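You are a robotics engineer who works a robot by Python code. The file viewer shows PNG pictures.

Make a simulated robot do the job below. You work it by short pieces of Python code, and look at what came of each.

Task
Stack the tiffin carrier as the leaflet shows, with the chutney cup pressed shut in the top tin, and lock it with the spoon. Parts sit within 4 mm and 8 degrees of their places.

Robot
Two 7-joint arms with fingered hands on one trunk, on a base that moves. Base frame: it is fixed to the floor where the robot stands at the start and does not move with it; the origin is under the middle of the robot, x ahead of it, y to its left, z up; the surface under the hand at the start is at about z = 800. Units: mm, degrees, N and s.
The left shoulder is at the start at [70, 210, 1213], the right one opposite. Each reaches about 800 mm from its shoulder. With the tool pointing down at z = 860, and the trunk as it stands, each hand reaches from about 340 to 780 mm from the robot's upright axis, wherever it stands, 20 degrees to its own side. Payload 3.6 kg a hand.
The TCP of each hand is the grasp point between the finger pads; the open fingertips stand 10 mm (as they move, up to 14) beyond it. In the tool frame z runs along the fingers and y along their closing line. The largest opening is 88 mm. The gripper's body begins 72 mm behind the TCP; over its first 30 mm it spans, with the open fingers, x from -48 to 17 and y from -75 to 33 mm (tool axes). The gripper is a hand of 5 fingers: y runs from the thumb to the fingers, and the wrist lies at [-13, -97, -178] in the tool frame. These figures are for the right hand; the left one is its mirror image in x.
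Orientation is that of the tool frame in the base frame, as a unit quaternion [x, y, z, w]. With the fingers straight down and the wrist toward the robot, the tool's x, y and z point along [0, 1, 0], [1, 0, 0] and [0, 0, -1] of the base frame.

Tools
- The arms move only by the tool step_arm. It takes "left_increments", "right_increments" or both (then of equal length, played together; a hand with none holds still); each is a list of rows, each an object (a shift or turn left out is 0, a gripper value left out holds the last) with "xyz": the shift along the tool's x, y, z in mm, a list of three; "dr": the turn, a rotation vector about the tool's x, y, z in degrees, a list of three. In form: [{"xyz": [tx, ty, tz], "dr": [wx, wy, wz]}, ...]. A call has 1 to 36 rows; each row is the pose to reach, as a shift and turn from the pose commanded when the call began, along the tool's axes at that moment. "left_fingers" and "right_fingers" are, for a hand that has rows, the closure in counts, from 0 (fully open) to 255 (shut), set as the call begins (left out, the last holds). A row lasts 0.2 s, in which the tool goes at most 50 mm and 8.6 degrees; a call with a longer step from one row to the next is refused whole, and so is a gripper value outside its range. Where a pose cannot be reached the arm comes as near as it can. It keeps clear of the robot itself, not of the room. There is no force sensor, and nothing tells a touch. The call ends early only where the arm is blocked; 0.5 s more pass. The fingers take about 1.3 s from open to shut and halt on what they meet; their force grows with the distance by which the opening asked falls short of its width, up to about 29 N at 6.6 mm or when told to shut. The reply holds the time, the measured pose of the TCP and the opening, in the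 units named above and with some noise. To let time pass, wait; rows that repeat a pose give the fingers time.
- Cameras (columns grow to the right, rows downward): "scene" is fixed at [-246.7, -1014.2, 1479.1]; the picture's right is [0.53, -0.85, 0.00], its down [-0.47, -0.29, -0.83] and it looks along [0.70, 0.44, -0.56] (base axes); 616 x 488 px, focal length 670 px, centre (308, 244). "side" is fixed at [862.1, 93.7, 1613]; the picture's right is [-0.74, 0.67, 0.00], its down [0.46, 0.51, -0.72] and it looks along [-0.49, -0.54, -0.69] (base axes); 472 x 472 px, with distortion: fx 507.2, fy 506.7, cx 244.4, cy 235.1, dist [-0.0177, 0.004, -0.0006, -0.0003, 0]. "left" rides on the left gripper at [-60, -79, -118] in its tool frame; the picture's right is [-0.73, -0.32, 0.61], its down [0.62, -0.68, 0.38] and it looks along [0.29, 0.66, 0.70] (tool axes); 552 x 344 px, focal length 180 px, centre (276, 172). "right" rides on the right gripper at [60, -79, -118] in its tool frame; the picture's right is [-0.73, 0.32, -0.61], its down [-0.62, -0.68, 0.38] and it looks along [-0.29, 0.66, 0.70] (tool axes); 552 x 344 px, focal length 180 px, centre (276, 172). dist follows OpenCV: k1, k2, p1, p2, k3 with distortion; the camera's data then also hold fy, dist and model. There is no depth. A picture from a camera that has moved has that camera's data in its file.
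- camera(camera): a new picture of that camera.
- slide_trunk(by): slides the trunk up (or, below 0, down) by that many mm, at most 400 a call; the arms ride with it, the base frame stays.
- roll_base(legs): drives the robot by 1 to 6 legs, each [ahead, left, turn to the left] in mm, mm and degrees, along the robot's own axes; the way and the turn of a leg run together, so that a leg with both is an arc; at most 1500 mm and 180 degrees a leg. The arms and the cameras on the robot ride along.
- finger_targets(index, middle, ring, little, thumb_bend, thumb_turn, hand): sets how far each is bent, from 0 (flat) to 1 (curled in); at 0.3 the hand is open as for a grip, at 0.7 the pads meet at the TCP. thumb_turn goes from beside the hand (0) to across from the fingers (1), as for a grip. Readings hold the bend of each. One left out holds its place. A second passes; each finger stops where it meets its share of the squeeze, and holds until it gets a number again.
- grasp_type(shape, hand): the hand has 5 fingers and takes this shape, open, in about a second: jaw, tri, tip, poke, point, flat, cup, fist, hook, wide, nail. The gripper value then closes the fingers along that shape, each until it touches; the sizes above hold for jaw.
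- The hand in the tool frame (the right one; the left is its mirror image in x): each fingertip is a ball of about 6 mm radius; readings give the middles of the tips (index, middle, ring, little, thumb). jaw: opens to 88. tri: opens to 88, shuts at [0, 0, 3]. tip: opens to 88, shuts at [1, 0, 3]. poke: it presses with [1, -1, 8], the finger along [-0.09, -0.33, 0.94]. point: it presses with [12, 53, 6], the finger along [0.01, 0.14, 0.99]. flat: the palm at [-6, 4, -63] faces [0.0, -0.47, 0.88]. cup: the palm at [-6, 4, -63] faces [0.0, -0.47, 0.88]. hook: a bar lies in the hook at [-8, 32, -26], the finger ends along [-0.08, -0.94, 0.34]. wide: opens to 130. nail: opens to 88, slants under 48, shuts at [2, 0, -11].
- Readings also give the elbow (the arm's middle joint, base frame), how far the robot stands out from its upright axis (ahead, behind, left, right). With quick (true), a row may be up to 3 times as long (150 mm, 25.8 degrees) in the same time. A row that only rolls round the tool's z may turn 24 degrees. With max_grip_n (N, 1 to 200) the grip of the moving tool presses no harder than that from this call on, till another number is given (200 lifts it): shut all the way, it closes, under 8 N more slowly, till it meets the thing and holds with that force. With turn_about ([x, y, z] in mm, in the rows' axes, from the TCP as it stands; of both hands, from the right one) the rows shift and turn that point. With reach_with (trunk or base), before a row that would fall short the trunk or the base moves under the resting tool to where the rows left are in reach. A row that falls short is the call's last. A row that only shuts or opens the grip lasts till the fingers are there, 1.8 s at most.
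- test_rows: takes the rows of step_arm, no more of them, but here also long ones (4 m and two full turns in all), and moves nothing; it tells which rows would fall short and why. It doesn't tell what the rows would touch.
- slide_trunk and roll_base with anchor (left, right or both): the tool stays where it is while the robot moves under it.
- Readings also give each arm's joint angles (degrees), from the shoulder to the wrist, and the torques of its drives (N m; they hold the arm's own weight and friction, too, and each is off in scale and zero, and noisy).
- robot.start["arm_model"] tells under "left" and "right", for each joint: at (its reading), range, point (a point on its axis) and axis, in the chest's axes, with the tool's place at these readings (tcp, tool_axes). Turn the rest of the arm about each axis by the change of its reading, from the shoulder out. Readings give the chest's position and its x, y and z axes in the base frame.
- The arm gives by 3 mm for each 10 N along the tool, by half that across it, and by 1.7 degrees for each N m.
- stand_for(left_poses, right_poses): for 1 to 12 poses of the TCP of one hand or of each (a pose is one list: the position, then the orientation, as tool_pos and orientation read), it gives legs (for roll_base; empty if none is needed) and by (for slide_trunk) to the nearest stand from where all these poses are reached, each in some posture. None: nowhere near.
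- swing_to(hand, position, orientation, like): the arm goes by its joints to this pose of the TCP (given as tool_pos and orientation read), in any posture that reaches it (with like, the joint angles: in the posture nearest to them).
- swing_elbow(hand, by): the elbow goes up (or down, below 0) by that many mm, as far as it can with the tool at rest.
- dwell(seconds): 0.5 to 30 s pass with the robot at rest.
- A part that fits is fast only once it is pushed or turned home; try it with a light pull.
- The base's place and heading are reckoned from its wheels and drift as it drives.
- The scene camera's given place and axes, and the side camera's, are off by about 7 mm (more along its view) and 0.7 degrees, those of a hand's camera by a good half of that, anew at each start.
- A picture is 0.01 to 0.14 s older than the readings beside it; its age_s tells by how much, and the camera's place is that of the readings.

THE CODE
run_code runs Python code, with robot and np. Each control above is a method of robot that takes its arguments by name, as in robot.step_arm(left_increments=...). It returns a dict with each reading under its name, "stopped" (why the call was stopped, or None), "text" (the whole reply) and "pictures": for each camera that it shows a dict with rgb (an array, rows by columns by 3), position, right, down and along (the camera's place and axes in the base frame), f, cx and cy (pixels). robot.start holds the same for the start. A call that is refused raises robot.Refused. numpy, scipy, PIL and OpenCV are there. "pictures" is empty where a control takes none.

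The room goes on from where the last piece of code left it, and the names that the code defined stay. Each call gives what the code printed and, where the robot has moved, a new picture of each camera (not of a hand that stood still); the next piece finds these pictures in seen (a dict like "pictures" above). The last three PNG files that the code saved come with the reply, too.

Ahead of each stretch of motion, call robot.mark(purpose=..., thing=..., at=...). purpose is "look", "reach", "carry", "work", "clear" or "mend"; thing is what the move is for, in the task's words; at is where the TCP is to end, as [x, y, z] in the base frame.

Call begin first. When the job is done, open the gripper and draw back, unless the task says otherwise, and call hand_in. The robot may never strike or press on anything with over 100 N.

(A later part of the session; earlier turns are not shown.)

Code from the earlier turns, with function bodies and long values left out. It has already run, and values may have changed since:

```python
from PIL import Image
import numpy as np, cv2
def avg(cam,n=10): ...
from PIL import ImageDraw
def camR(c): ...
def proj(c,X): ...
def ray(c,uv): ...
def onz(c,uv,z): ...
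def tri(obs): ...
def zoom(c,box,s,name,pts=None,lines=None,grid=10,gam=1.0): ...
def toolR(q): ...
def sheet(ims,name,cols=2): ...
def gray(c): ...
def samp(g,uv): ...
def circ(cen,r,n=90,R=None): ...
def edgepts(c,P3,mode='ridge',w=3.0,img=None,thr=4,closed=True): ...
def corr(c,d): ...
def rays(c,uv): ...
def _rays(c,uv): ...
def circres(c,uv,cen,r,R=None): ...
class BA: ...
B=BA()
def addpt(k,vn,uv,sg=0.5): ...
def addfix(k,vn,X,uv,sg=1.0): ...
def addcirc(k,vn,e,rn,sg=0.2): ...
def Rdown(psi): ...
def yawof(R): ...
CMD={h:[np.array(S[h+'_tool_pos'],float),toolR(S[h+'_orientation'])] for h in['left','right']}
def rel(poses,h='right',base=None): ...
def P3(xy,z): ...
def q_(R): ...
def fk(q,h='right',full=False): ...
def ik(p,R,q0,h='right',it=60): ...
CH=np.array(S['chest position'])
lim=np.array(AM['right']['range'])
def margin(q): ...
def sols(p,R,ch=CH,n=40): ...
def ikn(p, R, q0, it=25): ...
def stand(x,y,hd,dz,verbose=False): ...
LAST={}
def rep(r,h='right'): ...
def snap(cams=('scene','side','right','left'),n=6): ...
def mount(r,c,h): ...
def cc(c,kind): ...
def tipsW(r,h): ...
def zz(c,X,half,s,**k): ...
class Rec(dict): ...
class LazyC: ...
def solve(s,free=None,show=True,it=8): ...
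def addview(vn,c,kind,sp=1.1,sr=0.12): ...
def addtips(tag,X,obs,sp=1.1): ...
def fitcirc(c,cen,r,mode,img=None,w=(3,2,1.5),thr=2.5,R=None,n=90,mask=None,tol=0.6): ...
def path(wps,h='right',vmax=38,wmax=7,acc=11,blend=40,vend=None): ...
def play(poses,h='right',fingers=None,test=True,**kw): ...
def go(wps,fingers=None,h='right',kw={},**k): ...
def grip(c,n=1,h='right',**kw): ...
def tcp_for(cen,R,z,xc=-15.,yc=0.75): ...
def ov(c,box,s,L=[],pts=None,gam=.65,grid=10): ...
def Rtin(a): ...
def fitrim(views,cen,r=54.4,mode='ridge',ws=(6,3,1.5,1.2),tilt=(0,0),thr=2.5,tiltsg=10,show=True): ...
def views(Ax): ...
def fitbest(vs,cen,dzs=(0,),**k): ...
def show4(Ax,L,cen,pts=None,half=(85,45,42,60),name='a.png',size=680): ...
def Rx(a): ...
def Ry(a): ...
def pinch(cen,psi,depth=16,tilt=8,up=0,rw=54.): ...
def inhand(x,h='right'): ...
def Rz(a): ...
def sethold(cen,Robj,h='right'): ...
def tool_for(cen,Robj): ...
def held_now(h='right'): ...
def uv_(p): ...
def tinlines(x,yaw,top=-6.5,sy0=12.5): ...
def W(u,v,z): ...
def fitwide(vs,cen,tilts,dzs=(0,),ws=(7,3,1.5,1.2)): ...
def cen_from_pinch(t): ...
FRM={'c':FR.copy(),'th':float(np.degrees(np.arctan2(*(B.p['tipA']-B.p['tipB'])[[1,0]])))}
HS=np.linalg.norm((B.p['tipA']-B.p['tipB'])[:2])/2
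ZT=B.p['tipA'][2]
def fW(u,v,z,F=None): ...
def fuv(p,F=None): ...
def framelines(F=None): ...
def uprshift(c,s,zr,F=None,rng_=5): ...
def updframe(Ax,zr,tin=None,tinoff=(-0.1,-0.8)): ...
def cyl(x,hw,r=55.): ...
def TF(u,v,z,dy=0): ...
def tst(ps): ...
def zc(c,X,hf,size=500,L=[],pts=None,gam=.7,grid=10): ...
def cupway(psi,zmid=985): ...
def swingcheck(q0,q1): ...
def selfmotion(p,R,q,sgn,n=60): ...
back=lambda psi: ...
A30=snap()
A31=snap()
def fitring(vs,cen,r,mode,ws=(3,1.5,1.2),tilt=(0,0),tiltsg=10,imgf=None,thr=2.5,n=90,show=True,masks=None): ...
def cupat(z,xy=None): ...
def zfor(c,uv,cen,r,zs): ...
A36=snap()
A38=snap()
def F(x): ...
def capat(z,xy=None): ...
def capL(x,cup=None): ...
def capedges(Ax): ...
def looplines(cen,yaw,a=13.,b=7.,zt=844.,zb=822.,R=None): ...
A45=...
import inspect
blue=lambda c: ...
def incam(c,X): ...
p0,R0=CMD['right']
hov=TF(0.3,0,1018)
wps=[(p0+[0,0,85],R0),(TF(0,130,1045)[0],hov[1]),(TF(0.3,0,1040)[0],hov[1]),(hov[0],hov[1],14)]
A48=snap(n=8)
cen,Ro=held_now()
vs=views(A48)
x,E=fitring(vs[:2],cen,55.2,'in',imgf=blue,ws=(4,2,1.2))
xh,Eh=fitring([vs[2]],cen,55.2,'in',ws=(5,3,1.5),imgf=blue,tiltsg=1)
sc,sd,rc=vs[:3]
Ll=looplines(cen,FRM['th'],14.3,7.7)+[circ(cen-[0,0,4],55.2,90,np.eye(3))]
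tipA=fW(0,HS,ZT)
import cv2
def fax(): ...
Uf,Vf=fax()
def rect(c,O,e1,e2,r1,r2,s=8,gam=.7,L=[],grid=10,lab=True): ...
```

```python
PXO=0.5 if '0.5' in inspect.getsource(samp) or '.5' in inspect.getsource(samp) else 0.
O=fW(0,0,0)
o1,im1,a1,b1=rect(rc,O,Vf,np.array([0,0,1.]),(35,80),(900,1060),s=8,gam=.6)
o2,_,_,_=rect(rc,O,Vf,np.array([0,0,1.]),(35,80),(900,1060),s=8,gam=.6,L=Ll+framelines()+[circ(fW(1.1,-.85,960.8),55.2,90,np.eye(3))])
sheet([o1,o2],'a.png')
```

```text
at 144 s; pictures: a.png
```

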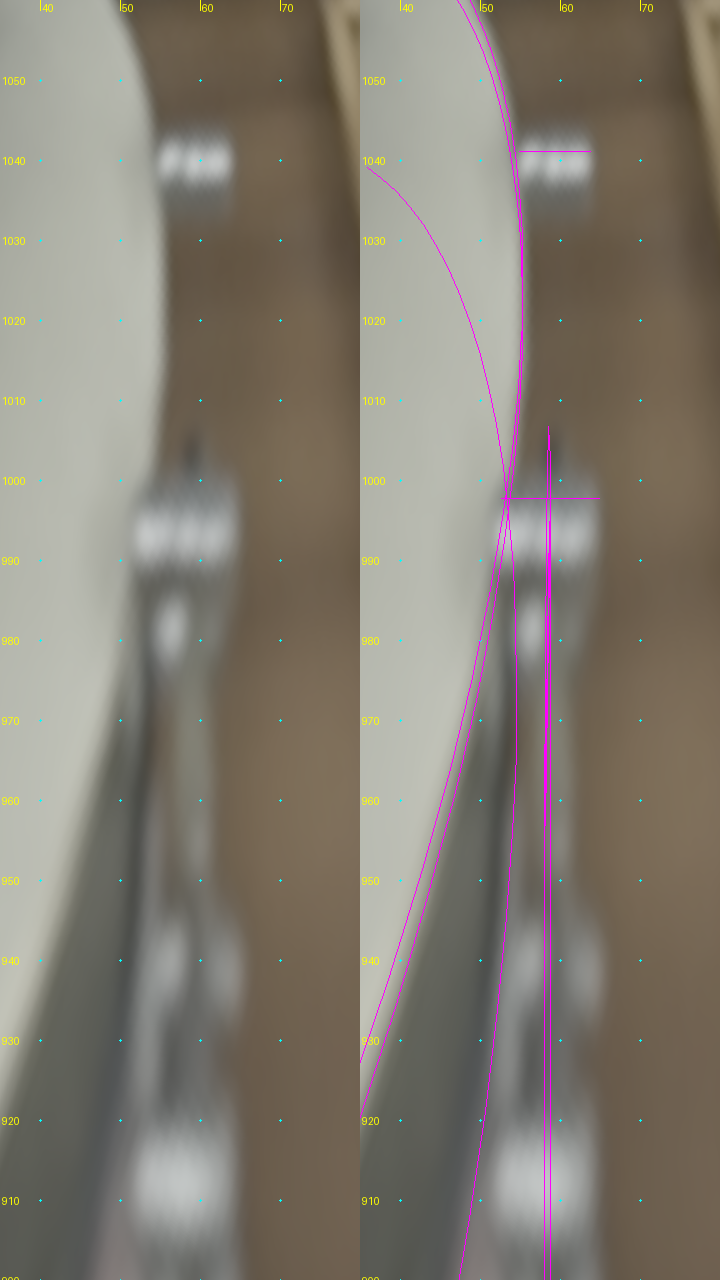

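```python
t=TF(0.0,0.1,997)
robot.mark(purpose='carry',thing='lid',at=[float(v) for v in t[0]])
go([(t[0],t[1],7)])
A49=snap(n=6); cen,Ro=held_now(); vs=views(A49); sc,sd,rc=vs[:3]
xh,Eh=fitring([rc],cen,55.2,'in',ws=(5,3,1.5),imgf=blue,tiltsg=1); print(incam(rc,xh[:3]),fuv(xh))
Ll=looplines(cen,FRM['th'],14.3,7.7)+[circ(cen-[0,0,4],55.2,90,np.eye(3))]
o1,_,_,_=rect(rc,O,Vf,np.array([0,0,1.]),(20,100),(950,1035),s=8,gam=.6)
sheet([zc(rc,cen,85,680,Ll+framelines(),gam=.8),o1,zc(sc,cen,55,680,Ll+framelines(),gam=.8),zc(sd,cen,32,680,Ll+framelines(),gam=1)],'a.png')
```

```text
t 145.2 stop None pos [285.5, -693.1, 1015.5] yaw -21.19 z [-0.003 -0.002 -1.   ] gap 23.6 q [-49.4, 45.6, 61.1, 108.1, 64.7, -63.2, -0.3]
  rows 4 cmd [ 286.5 -691.  1017.1] err [-1.  -2.1 -1.6] bend [0.61, 0.61, 1.0, 1.0, 0.58, 1.0] tips [[7.6, 16.0, 2.6], [-8.5, 15.2, 3.3], [-21.2, -3.1, -55.3], [-30.8, -4.3, -59.0], [0.4, -18.8, 2.6]] tq [-0.32, 7.59, 5.58, 3.17, 0.0, 0.65, 0.02]
ring [ 284.87 -689.83  996.62   -1.56   -1.41] [54]
[-14.83176716  37.14557422 164.25945227] [-2.    0.64]
at 145 s; pictures: scene, right, side, a.png
```

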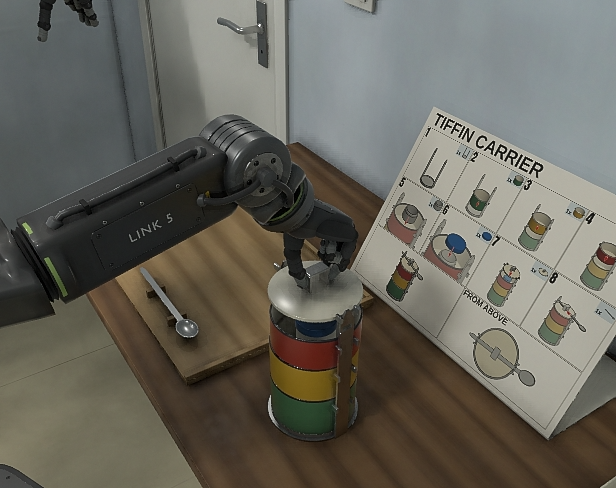

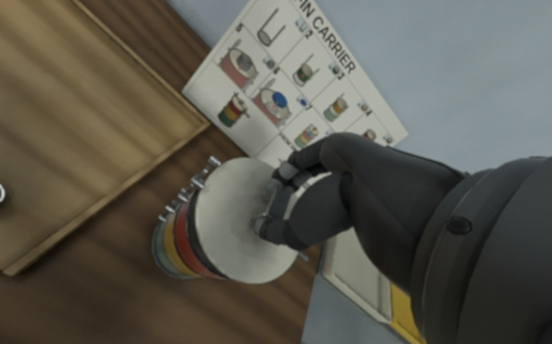

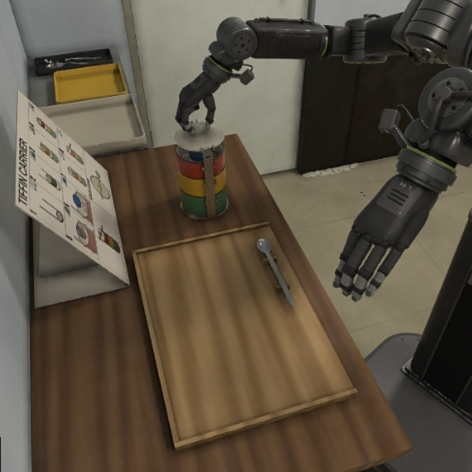

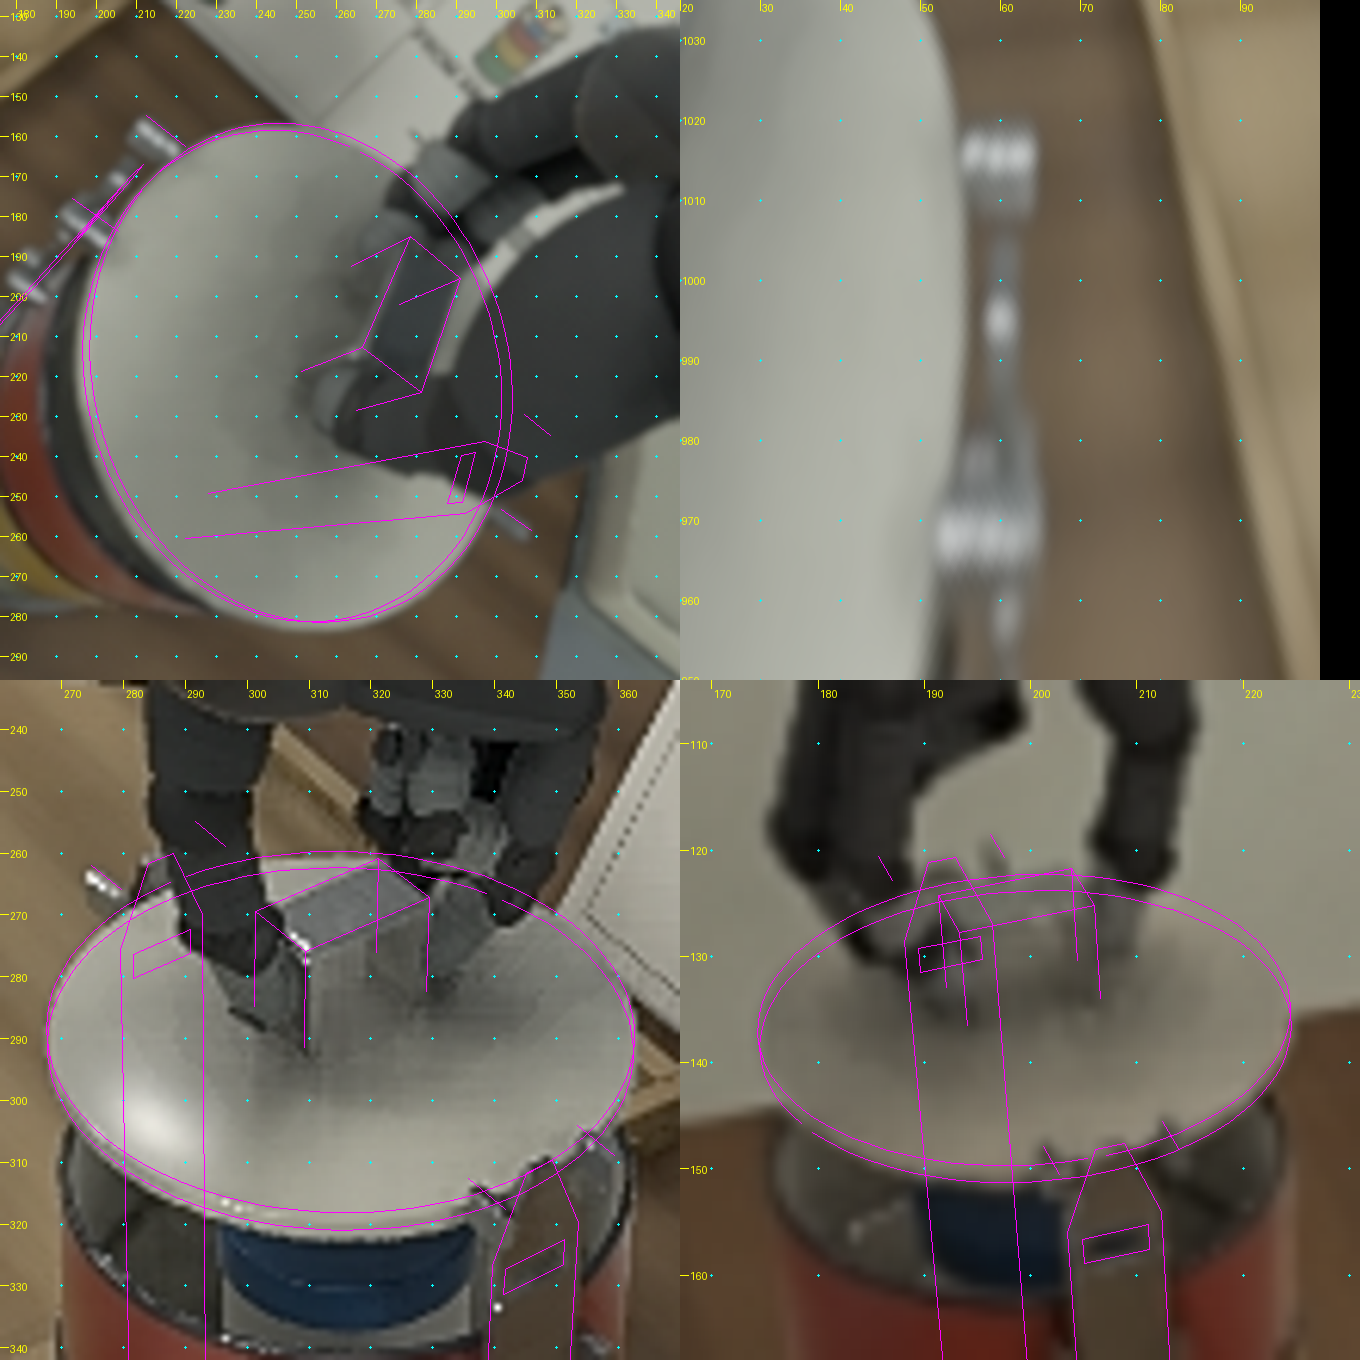

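```python
t=TF(0.7,0.4,965.3)
robot.mark(purpose='carry',thing='lid',at=[float(v) for v in t[0]])
go([(t[0],t[1],8)])
A50=snap(n=6); cen,Ro=held_now(); vs=views(A50); sc,sd,rc=vs[:3]
xh,Eh=fitring([rc],cen,55.2,'in',ws=(5,3,1.5),imgf=blue,tiltsg=1); print(incam(rc,xh[:3]),fuv(xh))
Ll=looplines(cen,FRM['th'],14.3,7.7)+[circ(cen-[0,0,4],55.2,90,np.eye(3))]
sheet([zc(rc,cen,85,680,Ll+framelines(),gam=.8),zc(sc,cen,55,680,gam=.8),zc(sc,cen,55,680,Ll+framelines(),gam=.8),zc(sd,cen,32,680,Ll+framelines(),gam=1)],'a.png')
```

```text
t 146.6 stop None pos [287.4, -690.5, 987.1] yaw -21.19 z [-0.001 -0.003 -1.   ] gap 24.0 q [-47.8, 44.7, 56.1, 105.6, 62.7, -59.2, -1.4]
  rows 5 cmd [ 287.3 -691.   985.4] err [0.1 0.5 1.7] bend [0.61, 0.61, 1.0, 1.0, 0.58, 1.0] tips [[7.6, 16.0, 2.6], [-8.5, 15.2, 3.3], [-21.2, -3.1, -55.3], [-30.8, -4.3, -59.0], [0.4, -18.8, 2.6]] tq [-0.94, 7.78, 4.19, 2.21, 0.06, 0.33, -0.1]
ring [ 286.54 -689.    967.7    -0.78   -0.49] [58]
[-14.50797551  36.89202603 163.53397538] [-0.74  2.01]
at 147 s; pictures: scene, right, side, a.png
```

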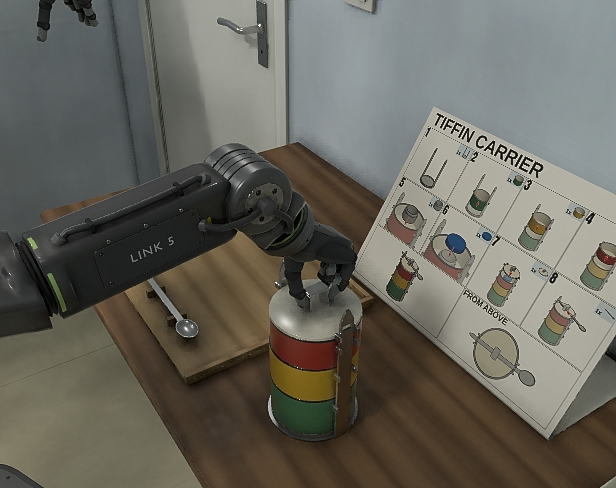

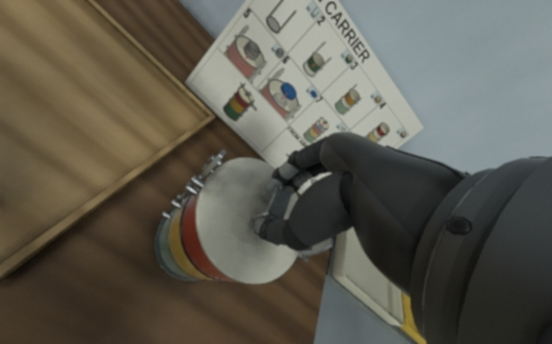

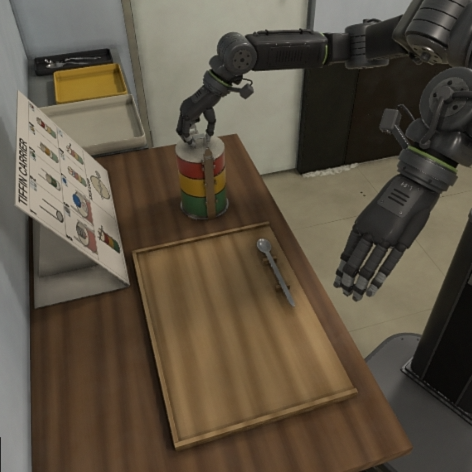

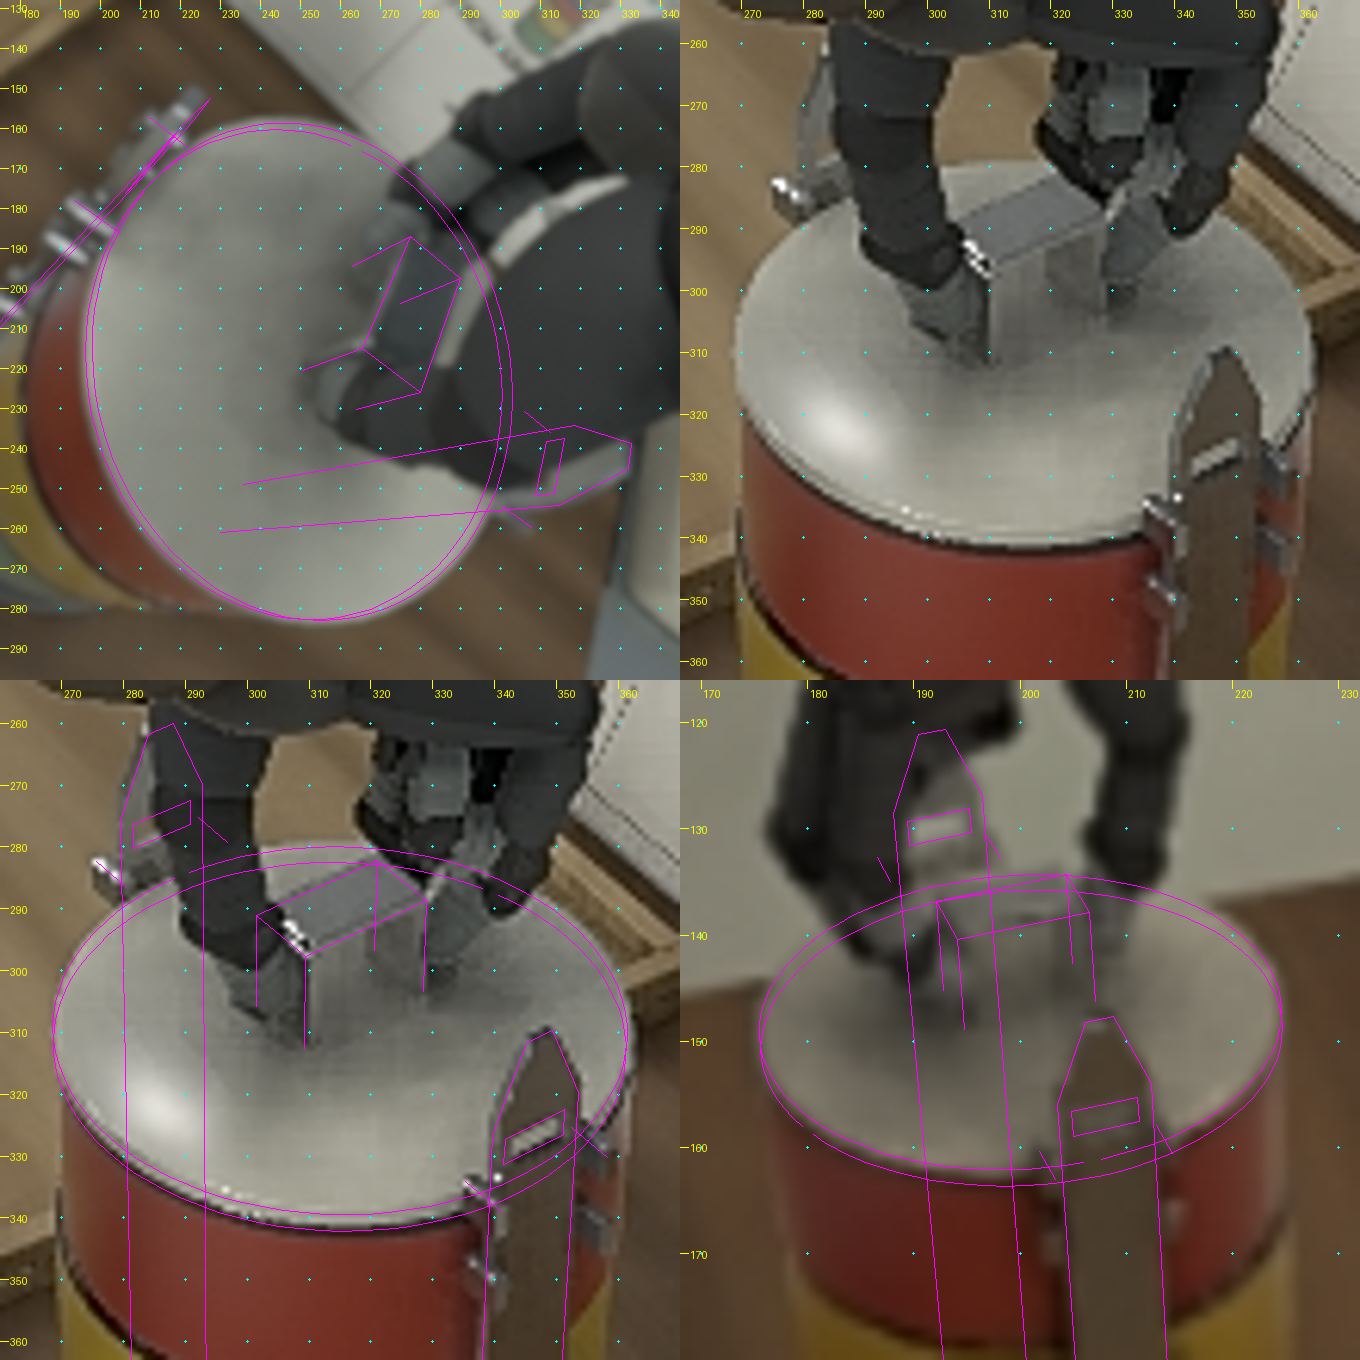

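```python
sb=np.array([295.2,-469.1,823.]); sdv=np.array([np.cos(np.radians(65.4)),np.sin(np.radians(65.4)),0]); snv=np.array([-sdv[1],sdv[0],0])
ims=[]
for nm,Ax,k in [('30',A30,'right'),('31',A31,'right'),('36',A36,'right'),('38',A38,'right'),('45',A45,'scene'),('50',A50,'side')]:
    c=cc(Ax[k],k); print(nm,k,((np.array(c['position'])-sb)@np.array([sdv,snv,[0,0,1]]).T).round(0))
    ims.append(rect(c,sb,sdv,snv,(-35,195),(-25,25),s=5.5,gam=.75)[0])
sheet(ims,'a.png',cols=1)
print({k:np.round(B.p[k],1) for k in ['L1','L2','L3','L4']})
c=cc(A50['scene'],'scene')
zoom(c,(455,310,555,400),12,'b.png',gam=1.0)
```

```text
30 right [218.  21. 166.]
31 right [218.  21. 116.]
36 right [  2.  39. 127.]
38 right [  3.  39. 112.]
45 scene [-715.  265.  652.]
50 side [ 741. -277.  787.]
{'L1': array([ 436.7, -167.7,  821.1]), 'L2': array([ 461. , -163.2,  821.3]), 'L3': array([ 484.4, -288.3,  821. ]), 'L4': array([ 459.4, -292.9,  821. ])}
at 147 s; pictures: a.png, b.png
```

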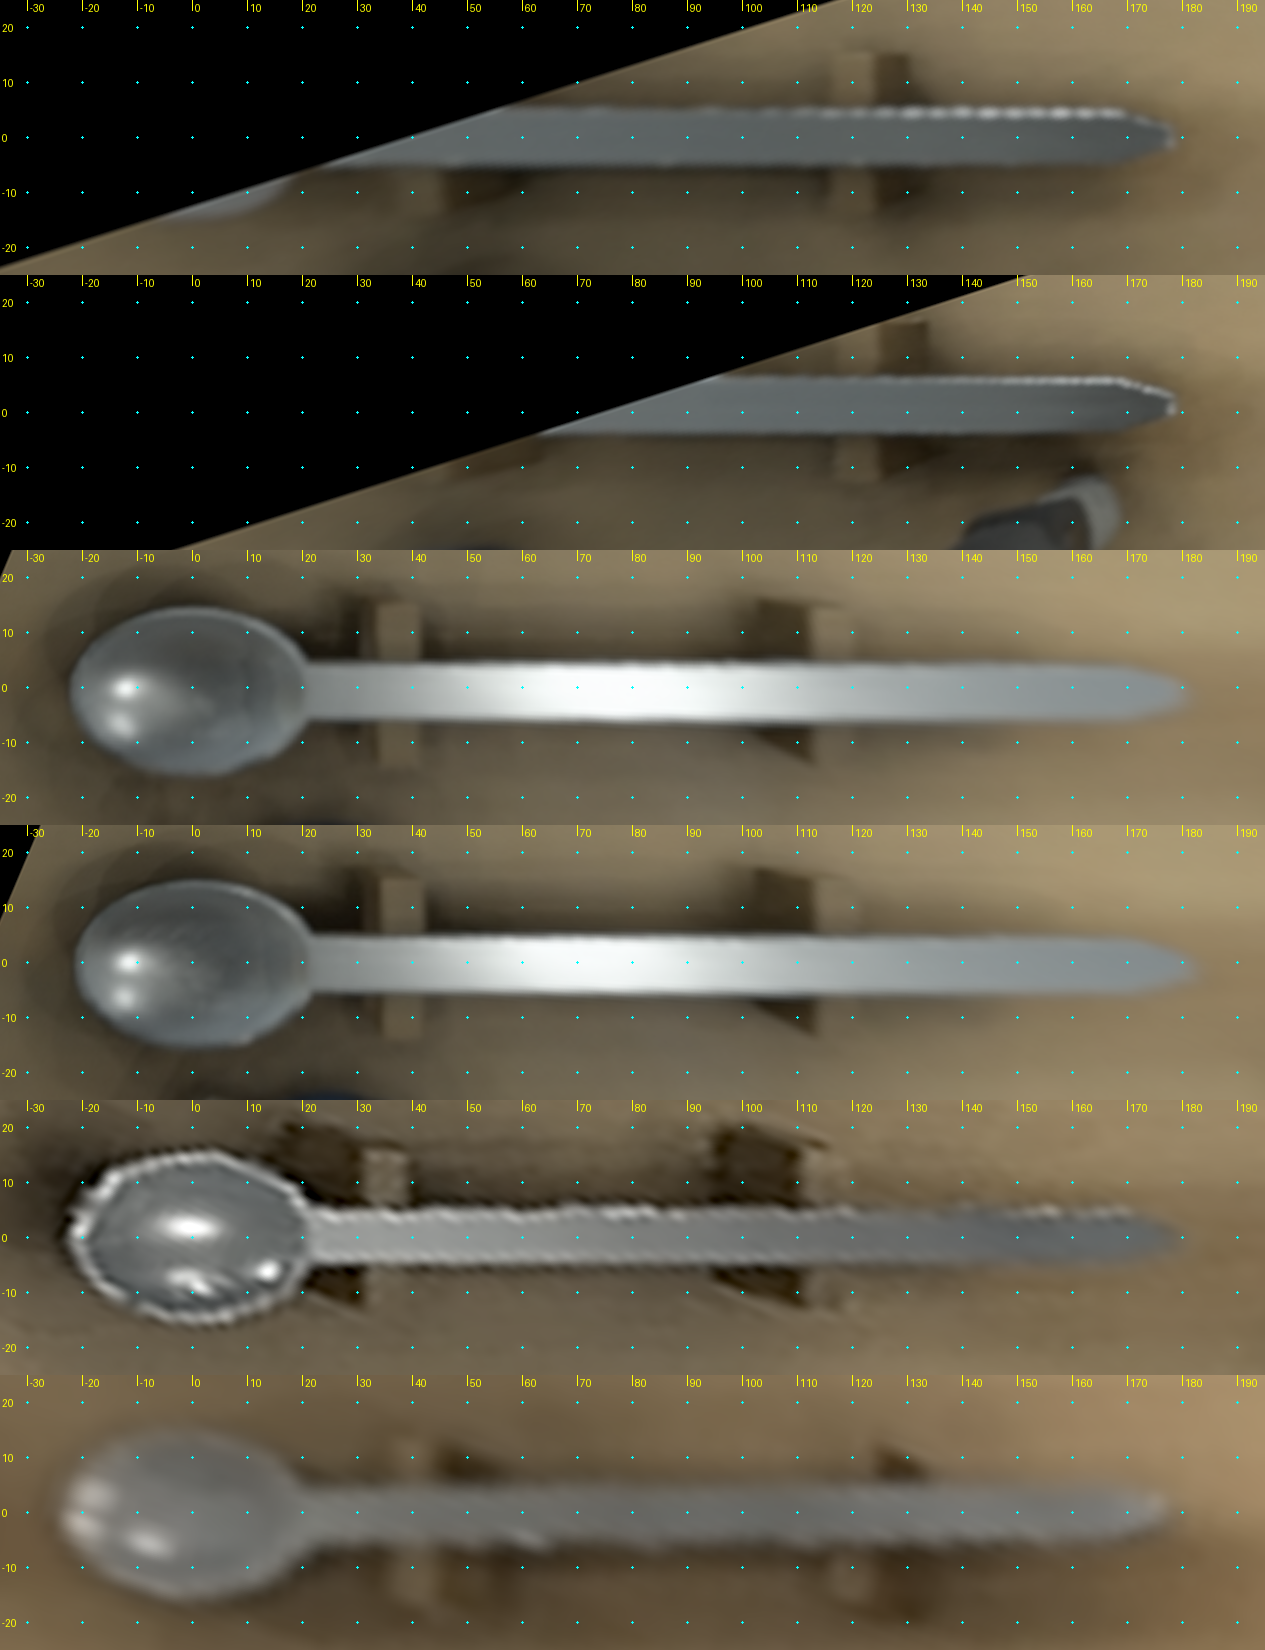

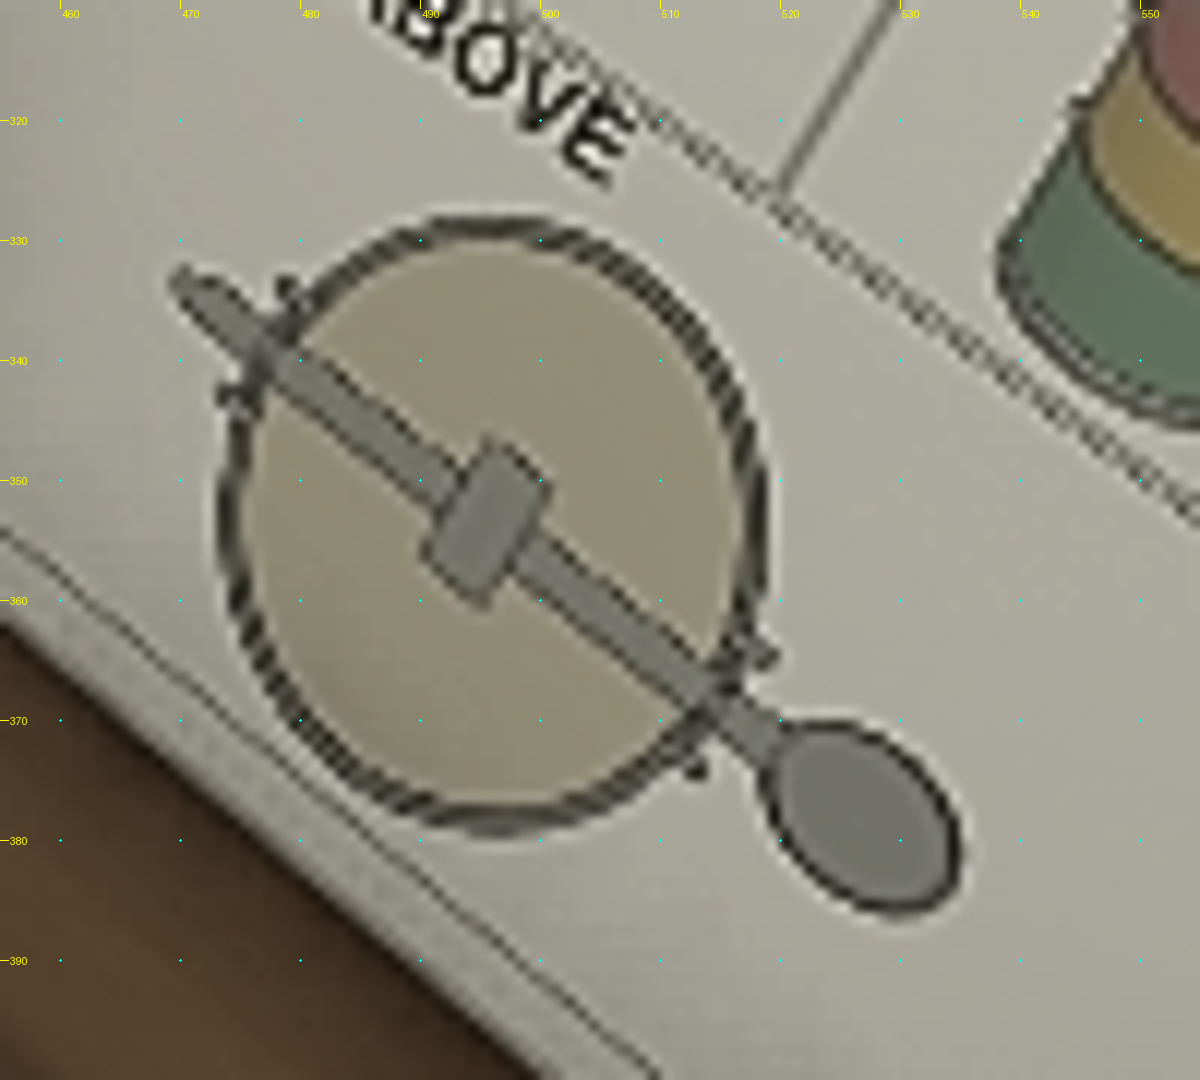

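```python
Ahi=avg('scene',24); c=cc(Ahi,'scene'); g=gray(c)
def rayd(c,uv):
    uv=np.atleast_2d(uv); d=np.c_[(uv[:,0]-c['cx'])/c['f'],(uv[:,1]-c['cy'])/c.get('fy',c['f']),np.ones(len(uv))]@camR(c); return d/np.linalg.norm(d,axis=1)[:,None]
def lineplane(p,q,w=3):
    p,q=np.array(p,float),np.array(q,float); T=(q-p)/np.linalg.norm(q-p); N=np.array([T[1],-T[0]]); s=np.arange(-w,w+.01,.05); out=[]
    for t in np.linspace(0,1,60):
        o=p+(q-p)*t; pr=samp(g,o+s[:,None]*N); d=np.abs(pr[12:]-pr[:-12]); out.append(o+s[6+np.argmax(d)]*N)
    D=rayd(c,np.array(out)); 
    for it in range(3):
        n=np.linalg.svd(D)[2][2]; r=np.abs(D@n); D=D[r<=np.percentile(r,85)]
    print('rms px',(np.std(D@n)*670).round(2)); return n
nt=lineplane((440,110),(610,195)); nb=lineplane((375,293),(540,430)); nl=lineplane((428,115),(360,252)); nr=lineplane((553,428),(612,331))
h=np.cross(nt,nb); h/=np.linalg.norm(h); u_=np.cross(nl,nr); u_/=np.linalg.norm(u_); print(h,u_,h@u_)
if h[1]>0: h=-h
if u_[2]<0: u_=-u_
u2=np.cross(nl,h); u2/=np.linalg.norm(u2); u2*=np.sign(u2[2]); print(u2)
Oc=np.array(c['position'])+rayd(c,[495.6,353.7])[0]*1000
# scale: drawing mm per real mm, set so the picture is near life size
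k=0.62
o,im,a,b=rect(c,Oc,h*k,u2*k,(-110,130),(-75,75),s=6,gam=1); o.save('a.png')
LEAF=(im,a,b)
```

```text
rms px 0.07
rms px 0.02
rms px 0.05
rms px 0.68
[ 0.41943541  0.9077828  -0.00208122] [ 0.6364207  -0.1313257   0.76008042] 0.14614026950109915
[ 0.45652024 -0.2089496   0.86482908]
at 147 s; pictures: a.png
```

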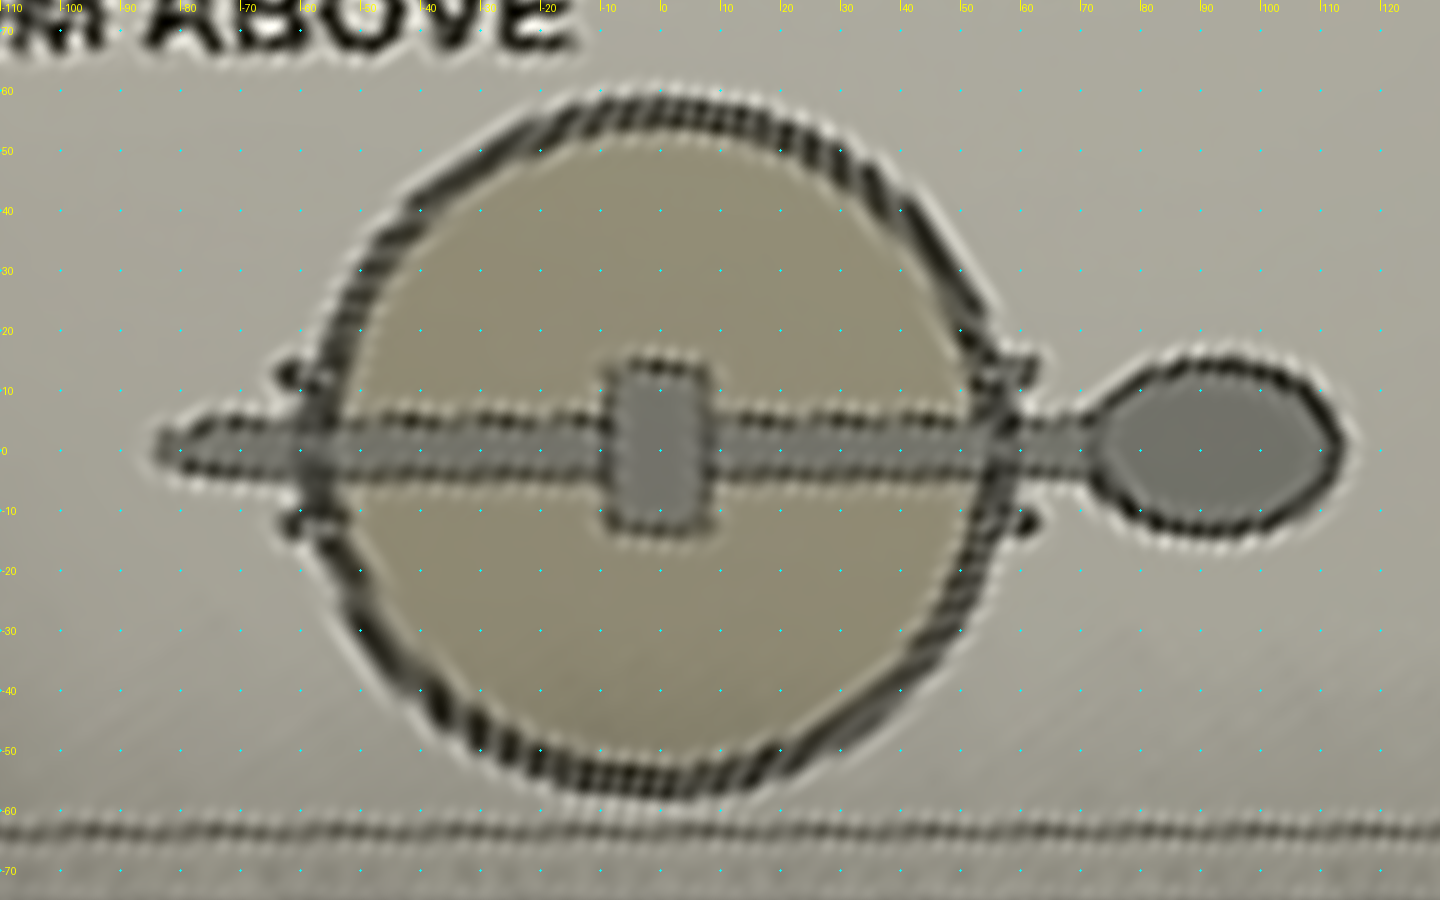

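```python
pb=sb-0.3*sdv; pb[2]=826.0; Rb=Rdown(65.4-90); Rf=Rdown(FRM['th']-90)
p0,R0=CMD['right']
w1=[(p0+[0,0,48],R0),(fW(-50,135,1035),Rb),(pb+[0,0,60],Rb),(pb,Rb,12)]
ps1=path(w1); print(len(ps1),tst(ps1))
print(fuv(pb))
full=[(p0+[0,0,48],R0),(pb+[0,0,150],Rb),(pb,Rb),(pb+[0,0,60],Rb),(fW(-40,120,1035),Rf),(fW(0,-100,1035),Rf),(fW(0,-180,1035),Rf),(fW(0,-252,1035),Rf),(fW(0,-252,981),Rf),(fW(0,-180,981),Rf),(fW(0,-94,981),Rf)]
print(robot.test_rows(right_increments=rel(full))['text'])
print(LAST.keys()); print(LAST.get('chest_position'))
```

```text
16 every row is in reach
[-71.93 209.96]
right hand would fall short: row 8, 9 (row 8: the arm is stretched; short by 10.0 mm and 0.0 degrees; another posture of the arm reaches the last pose; with reach_with the robot looks for a place from which the rows are in reach)
right fingertips at the last pose, as now bent (base frame): [[270.0, -778.0, 978.0], [265.0, -792.0, 978.0], [242.0, -798.0, 1036.0], [238.0, -807.0, 1040.0], [235.0, -772.0, 979.0]]
dict_keys(['stopped', 'text', 'time', 'left_tool_pos', 'left_orientation', 'left_finger_gap', 'left_shape', 'left_bend', 'left_fingertips', 'left_joint angles', 'left_joint torques', 'left_elbow', 'right_tool_pos', 'right_orientation', 'right_finger_gap', 'right_shape', 'right_bend', 'right_fingertips', 'right_joint angles', 'right_joint torques', 'right_elbow', 'trunk travel left (down, up)', 'robot x, y, heading', 'stands out', 'chest position', 'chest axes', "right joints allow a turn about the tool's z of"])
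None
at 147 s; pictures: scene, side
```

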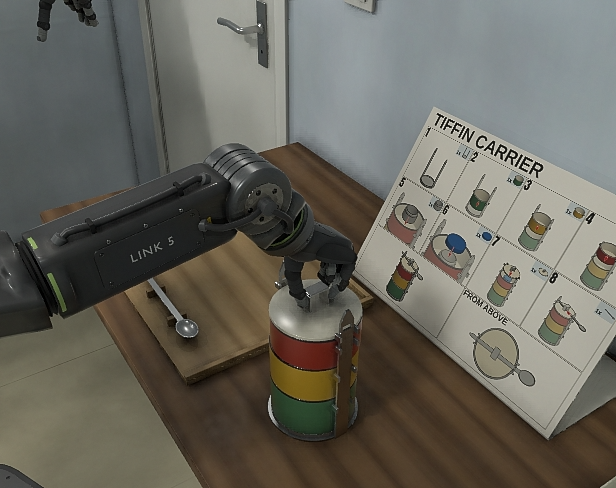

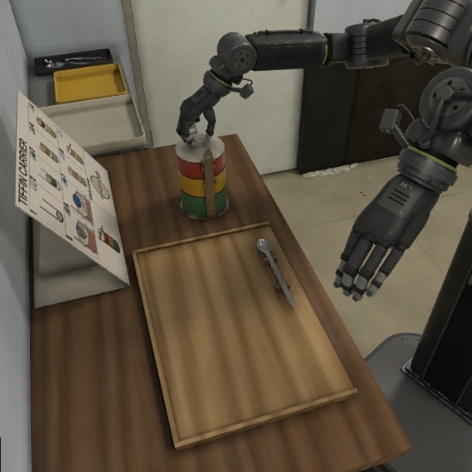

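```python
print(LAST['stands out'],LAST['robot x, y, heading'],LAST['chest position'],LAST['trunk travel left (down, up)'])
sd=cc(A50['side'],'side'); sc=cc(A50['scene'],'scene')
for px in [(303,176),(360,167),(240,135),(412,452)]:
    print(px,onz(sd,px,0).round(0),onz(sd,px,800).round(0))
for px in [(0,465),(42,487),(200,487),(80,290)]:
    print(px,onz(sc,px,0).round(0),onz(sc,px,800).round(0))
print(robot.stand_for(right_poses=[list(pb)+list(q_(Rb)),list(fW(0,-300,981))+list(q_(Rf)),list(fW(0,-94,981))+list(q_(Rf))])['text'][:400])
```

```text
[527.0, 267.0, 324.0, 659.0] [-0.0, -90.7, 0.3] [1.7, -90.0, 1294.6] [-829.0, 111.0]
(c, uv, z)
(303, 176) [ -798. -1291.     0.] [  23. -605.  800.]
(360, 167) [-1082. -1141.     0.] [-120. -529.  800.]
(240, 135) [ -815. -1806.     0.] [  15. -864.  800.]
(412, 452) [  5. -63.   0.] [427.  13. 800.]
(0, 465) [294. 270.   0.] [   3. -424.  800.]
(42, 487) [308. 123.   0.] [   9. -491.  800.]
(200, 487) [ 524. -216.    0.] [ 108. -646.  800.]
(80, 290) [926. 667.   0.] [ 292. -242.  800.]
legs: [[0.0, -225.0, 0.0]]
by: 0.0
at 147 s; pictures: scene, side
```

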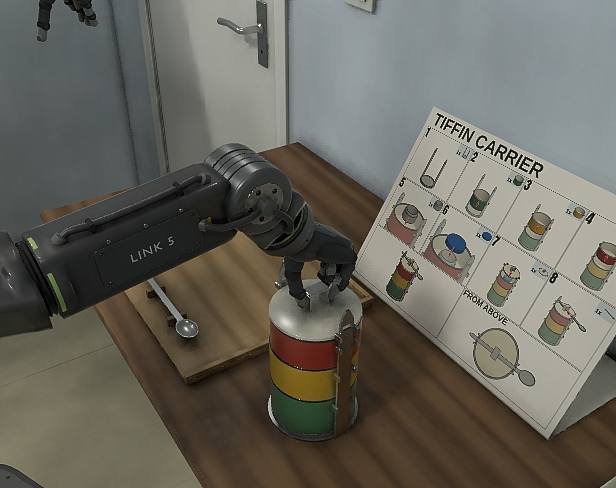

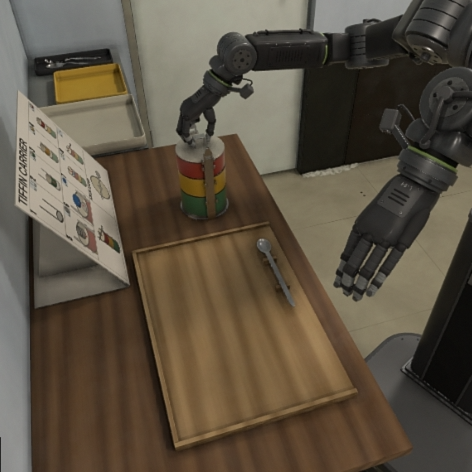

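```python
print(lim.T.round(0),CH)
qn=np.array(LAST['right_joint angles']); chn=np.array(LAST['chest position'])
print(fk(qn,'right')[0]+chn)
for d in (80,120,160,200):
  for dz in (0,):
    ch=chn+np.array([-0.36*d,-0.93*d,dz]); q=qn.copy(); print('d',d,dz)
    key=[('lidup',p0+[0,0,48],R0),('hov',pb+[0,0,60],Rb),('bowl',pb,Rb),('up',fW(-40,120,1035),Rf),('far',fW(0,-252,1035),Rf),('start',fW(0,-252,981),Rf),('A',fW(0,-120,981),Rf),('end',fW(0,-94,981),Rf)]
    pp=p0
    for nm,p,R in key:
        for s in np.linspace(0.1,1,10): q,e=ik(pp+(p-pp)*s-ch,R,q)
        pp=p; print('  ',nm,q.round(0),round(e,1),round(margin(q),1))
```

```text
[[ -66.  -23. -147.    2. -164.  -81. -172.]
 [ 170.  147.  147.  144.  164.   81.  172.]] [   2.7   -2.2 1213.5]
[ 285.80488211 -690.51074941  989.31302831]
d 80 0
   lidup [-47.  47.  56. 122.  56. -68.  16.] 0.0 12.7
   hov [-33.  29.   1. 133.  -1. -70.  47.] 0.0 10.5
   bowl [-32.  26.  -2. 122.  -6. -60.  48.] 0.0 21.1
   up [-44.  47.  41. 143.  40. -78.  40.] 0.0 0.9
   far [-46.  60.  68.  63.  85. -65. -37.] 0.0 15.7
   start [-40.  58.  59.  58.  86. -60. -42.] 0.0 21.5
   A [-49.  47.  57.  96.  70. -56. -10.] 0.0 16.7
   end [-50.  46.  56. 102.  66. -56.  -4.] 0.0 16.5
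d 120 0
   lidup [-45.  48.  50. 127.  51. -71.  24.] 0.0 10.1
   hov [-26.  32. -10. 133.  -6. -76.  54.] 0.0 4.7
   bowl [-26.  29. -13. 122. -11. -66.  57.] 0.0 15.3
   up [-38.  55.  31. 144.  37. -81.  50.] 7.6 0.0
   far [-50.  55.  69.  77.  82. -64. -27.] 0.0 16.5
   start [-45.  54.  60.  72.  82. -57. -31.] 0.0 20.9
   A [-50.  46.  55. 104.  64. -56.  -1.] 0.0 15.8
   end [-50.  46.  53. 109.  60. -57.   5.] 0.0 16.2
d 160 0
   lidup [-41.  50.  44. 132.  45. -74.  32.] 0.0 6.8
   hov [  78.   53. -134.  131.   11.  -81.  131.] 0.0 0.0
   bowl [  69.   47. -134.  120.    6.  -77.  136.] 0.0 4.1
   up [ 110.   95. -132.  144.   37.  -71.   81.] 13.6 0.0
   far [ 107.  123. -109.   88.   91.  -49.  -17.] 0.0 23.7
   start [ 111.  122. -120.   84.   92.  -41.  -20.] 0.0 24.7
   A [ 107.  123. -123.  112.   61.  -40.   21.] 0.0 23.5
   end [ 108.  123. -125.  116.   55.  -43.   28.] 0.0 21.6
d 200 0
   lidup [-35.  53.  35. 136.  40. -78.  40.] 0.0 3.0
   hov [  86.   37. -142.  129.   20.  -81.  144.] 0.0 0.0
   bowl [  77.   33. -143.  118.   15.  -77.  147.] 0.0 3.6
   up [ 123.   79. -147.  144.   37.  -72.   98.] 13.8 0.0
   far [ 113.  127. -111.   97.   81.  -53.   -7.] 0.0 20.5
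   start [ 116.  126. -122.   93.   80.  -45.   -9.] 0.0 20.8
   A [ 118.  126. -130.  118.   53.  -49.   26.] 0.0 17.3
   end [ 120.  126. -133.  121.   48.  -52.   32.] 0.0 14.3
at 147 s; pictures: none, as the robot has not moved
```

```python
robot.mark(purpose='clear',thing='lid',at=[float(v) for v in p0+[0,0,48]])
grip(126,1)
robot.mark(purpose='reach',thing='spoon',at=[float(v) for v in pb])
go([(p0+[0,0,52],R0),(fW(-50,135,1037),Rb),(pb+[0,0,60],Rb),(pb+[0,0,0.5],Rb,12)],blend=30)
A51=snap(n=8); vs=views(A51); sc,sd,rc=vs[:3]
def spoonlines(cen,R):
    """cen: bowl centre at the handle's top face; R: x along the handle, z up"""
    P=lambda x,y,z=0:np.array(cen)+R@np.array([x,y,z]); t=np.linspace(0,2*np.pi,50)
    return [np.array([P(22*np.cos(a),15*np.sin(a),-.3) for a in t]),np.array([P(21,5),P(169,5),P(179,2,-.7),P(179,-2,-.7),P(169,-5),P(21,-5)])]
sp0=sb-0.3*sdv; sp0[2]=824.0; Rs0=Rz(65.4)
T=tipsW(LAST,'right'); print(((T-sp0)@Rs0).round(1))
SL=spoonlines(sp0,Rs0)
sheet([zc(rc,sp0,60,680,SL,T,gam=.7),ov(rc,(0,0,200,200),3.4,SL),zc(sc,sp0,35,680,SL,T),zc(sd,sp0,25,680,SL,T)],'a.png')
cen=fW(1,-.3,965.5)
x,E=fitring([sc,sd],cen,55.2,'in',imgf=blue,ws=(2,1.2,1.2)); print(fuv(x))
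Ll=looplines(cen,FRM['th'],14.3,7.7)+[circ(cen-[0,0,4],55.2,90,np.eye(3))]
sheet([zc(sc,cen,58,680,gam=.8),zc(sd,cen,36,680,gam=1),zc(sc,cen,58,680,Ll+framelines(),gam=.8),zc(sd,cen,36,680,Ll+framelines(),gam=1)],'b.png')
```

```text
t 148.5 stop None pos [288.9, -691.2, 985.3] yaw -21.1 z [ 0.  0. -1.] gap 44.1 q [-47.7, 44.7, 56.0, 105.5, 62.7, -59.1, -1.5]
  rows 1 cmd [ 287.3 -691.   985.4] err [ 1.6 -0.2 -0.1] bend [0.5, 0.5, 0.96, 0.97, 0.5, 1.0] tips [[7.7, 28.0, 3.2], [-6.8, 28.2, 3.1], [-21.1, -6.0, -47.3], [-31.3, -6.2, -53.4], [-0.4, -29.0, 2.0]] tq [-0.83, 8.16, 5.45, 2.9, 0.07, 0.49, -0.02]
t 152.1 stop None pos [294.4, -470.0, 826.5] yaw -24.5 z [ 0.001  0.003 -1.   ] gap 44.7 q [-40.1, 24.4, 14.3, 120.7, 8.4, -50.9, 33.6]
  rows 16 cmd [ 295.1 -469.4  826.5] err [-0.7 -0.6  0. ] bend [0.5, 0.5, 0.95, 0.97, 0.5, 1.0] tips [[7.7, 28.0, 3.2], [-6.8, 28.2, 3.1], [-21.1, -6.0, -47.3], [-29.8, -6.2, -52.1], [-0.4, -29.0, 2.0]] tq [-0.74, 3.79, 2.75, 4.91, -0.2, 0.5, -0.03]
[[  6.9 -27.6  -0.7]
 [ -7.6 -27.9  -0.6]
 [-22.1   6.3  49.7]
 [-30.8   6.5  54.5]
 [ -1.3  29.4   0.5]]
ring [ 287.81 -691.25  966.63   -0.51   -0.16] [80, 74]
[1.25 0.37]
at 152 s; pictures: scene, right, side, a.png, b.png
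```

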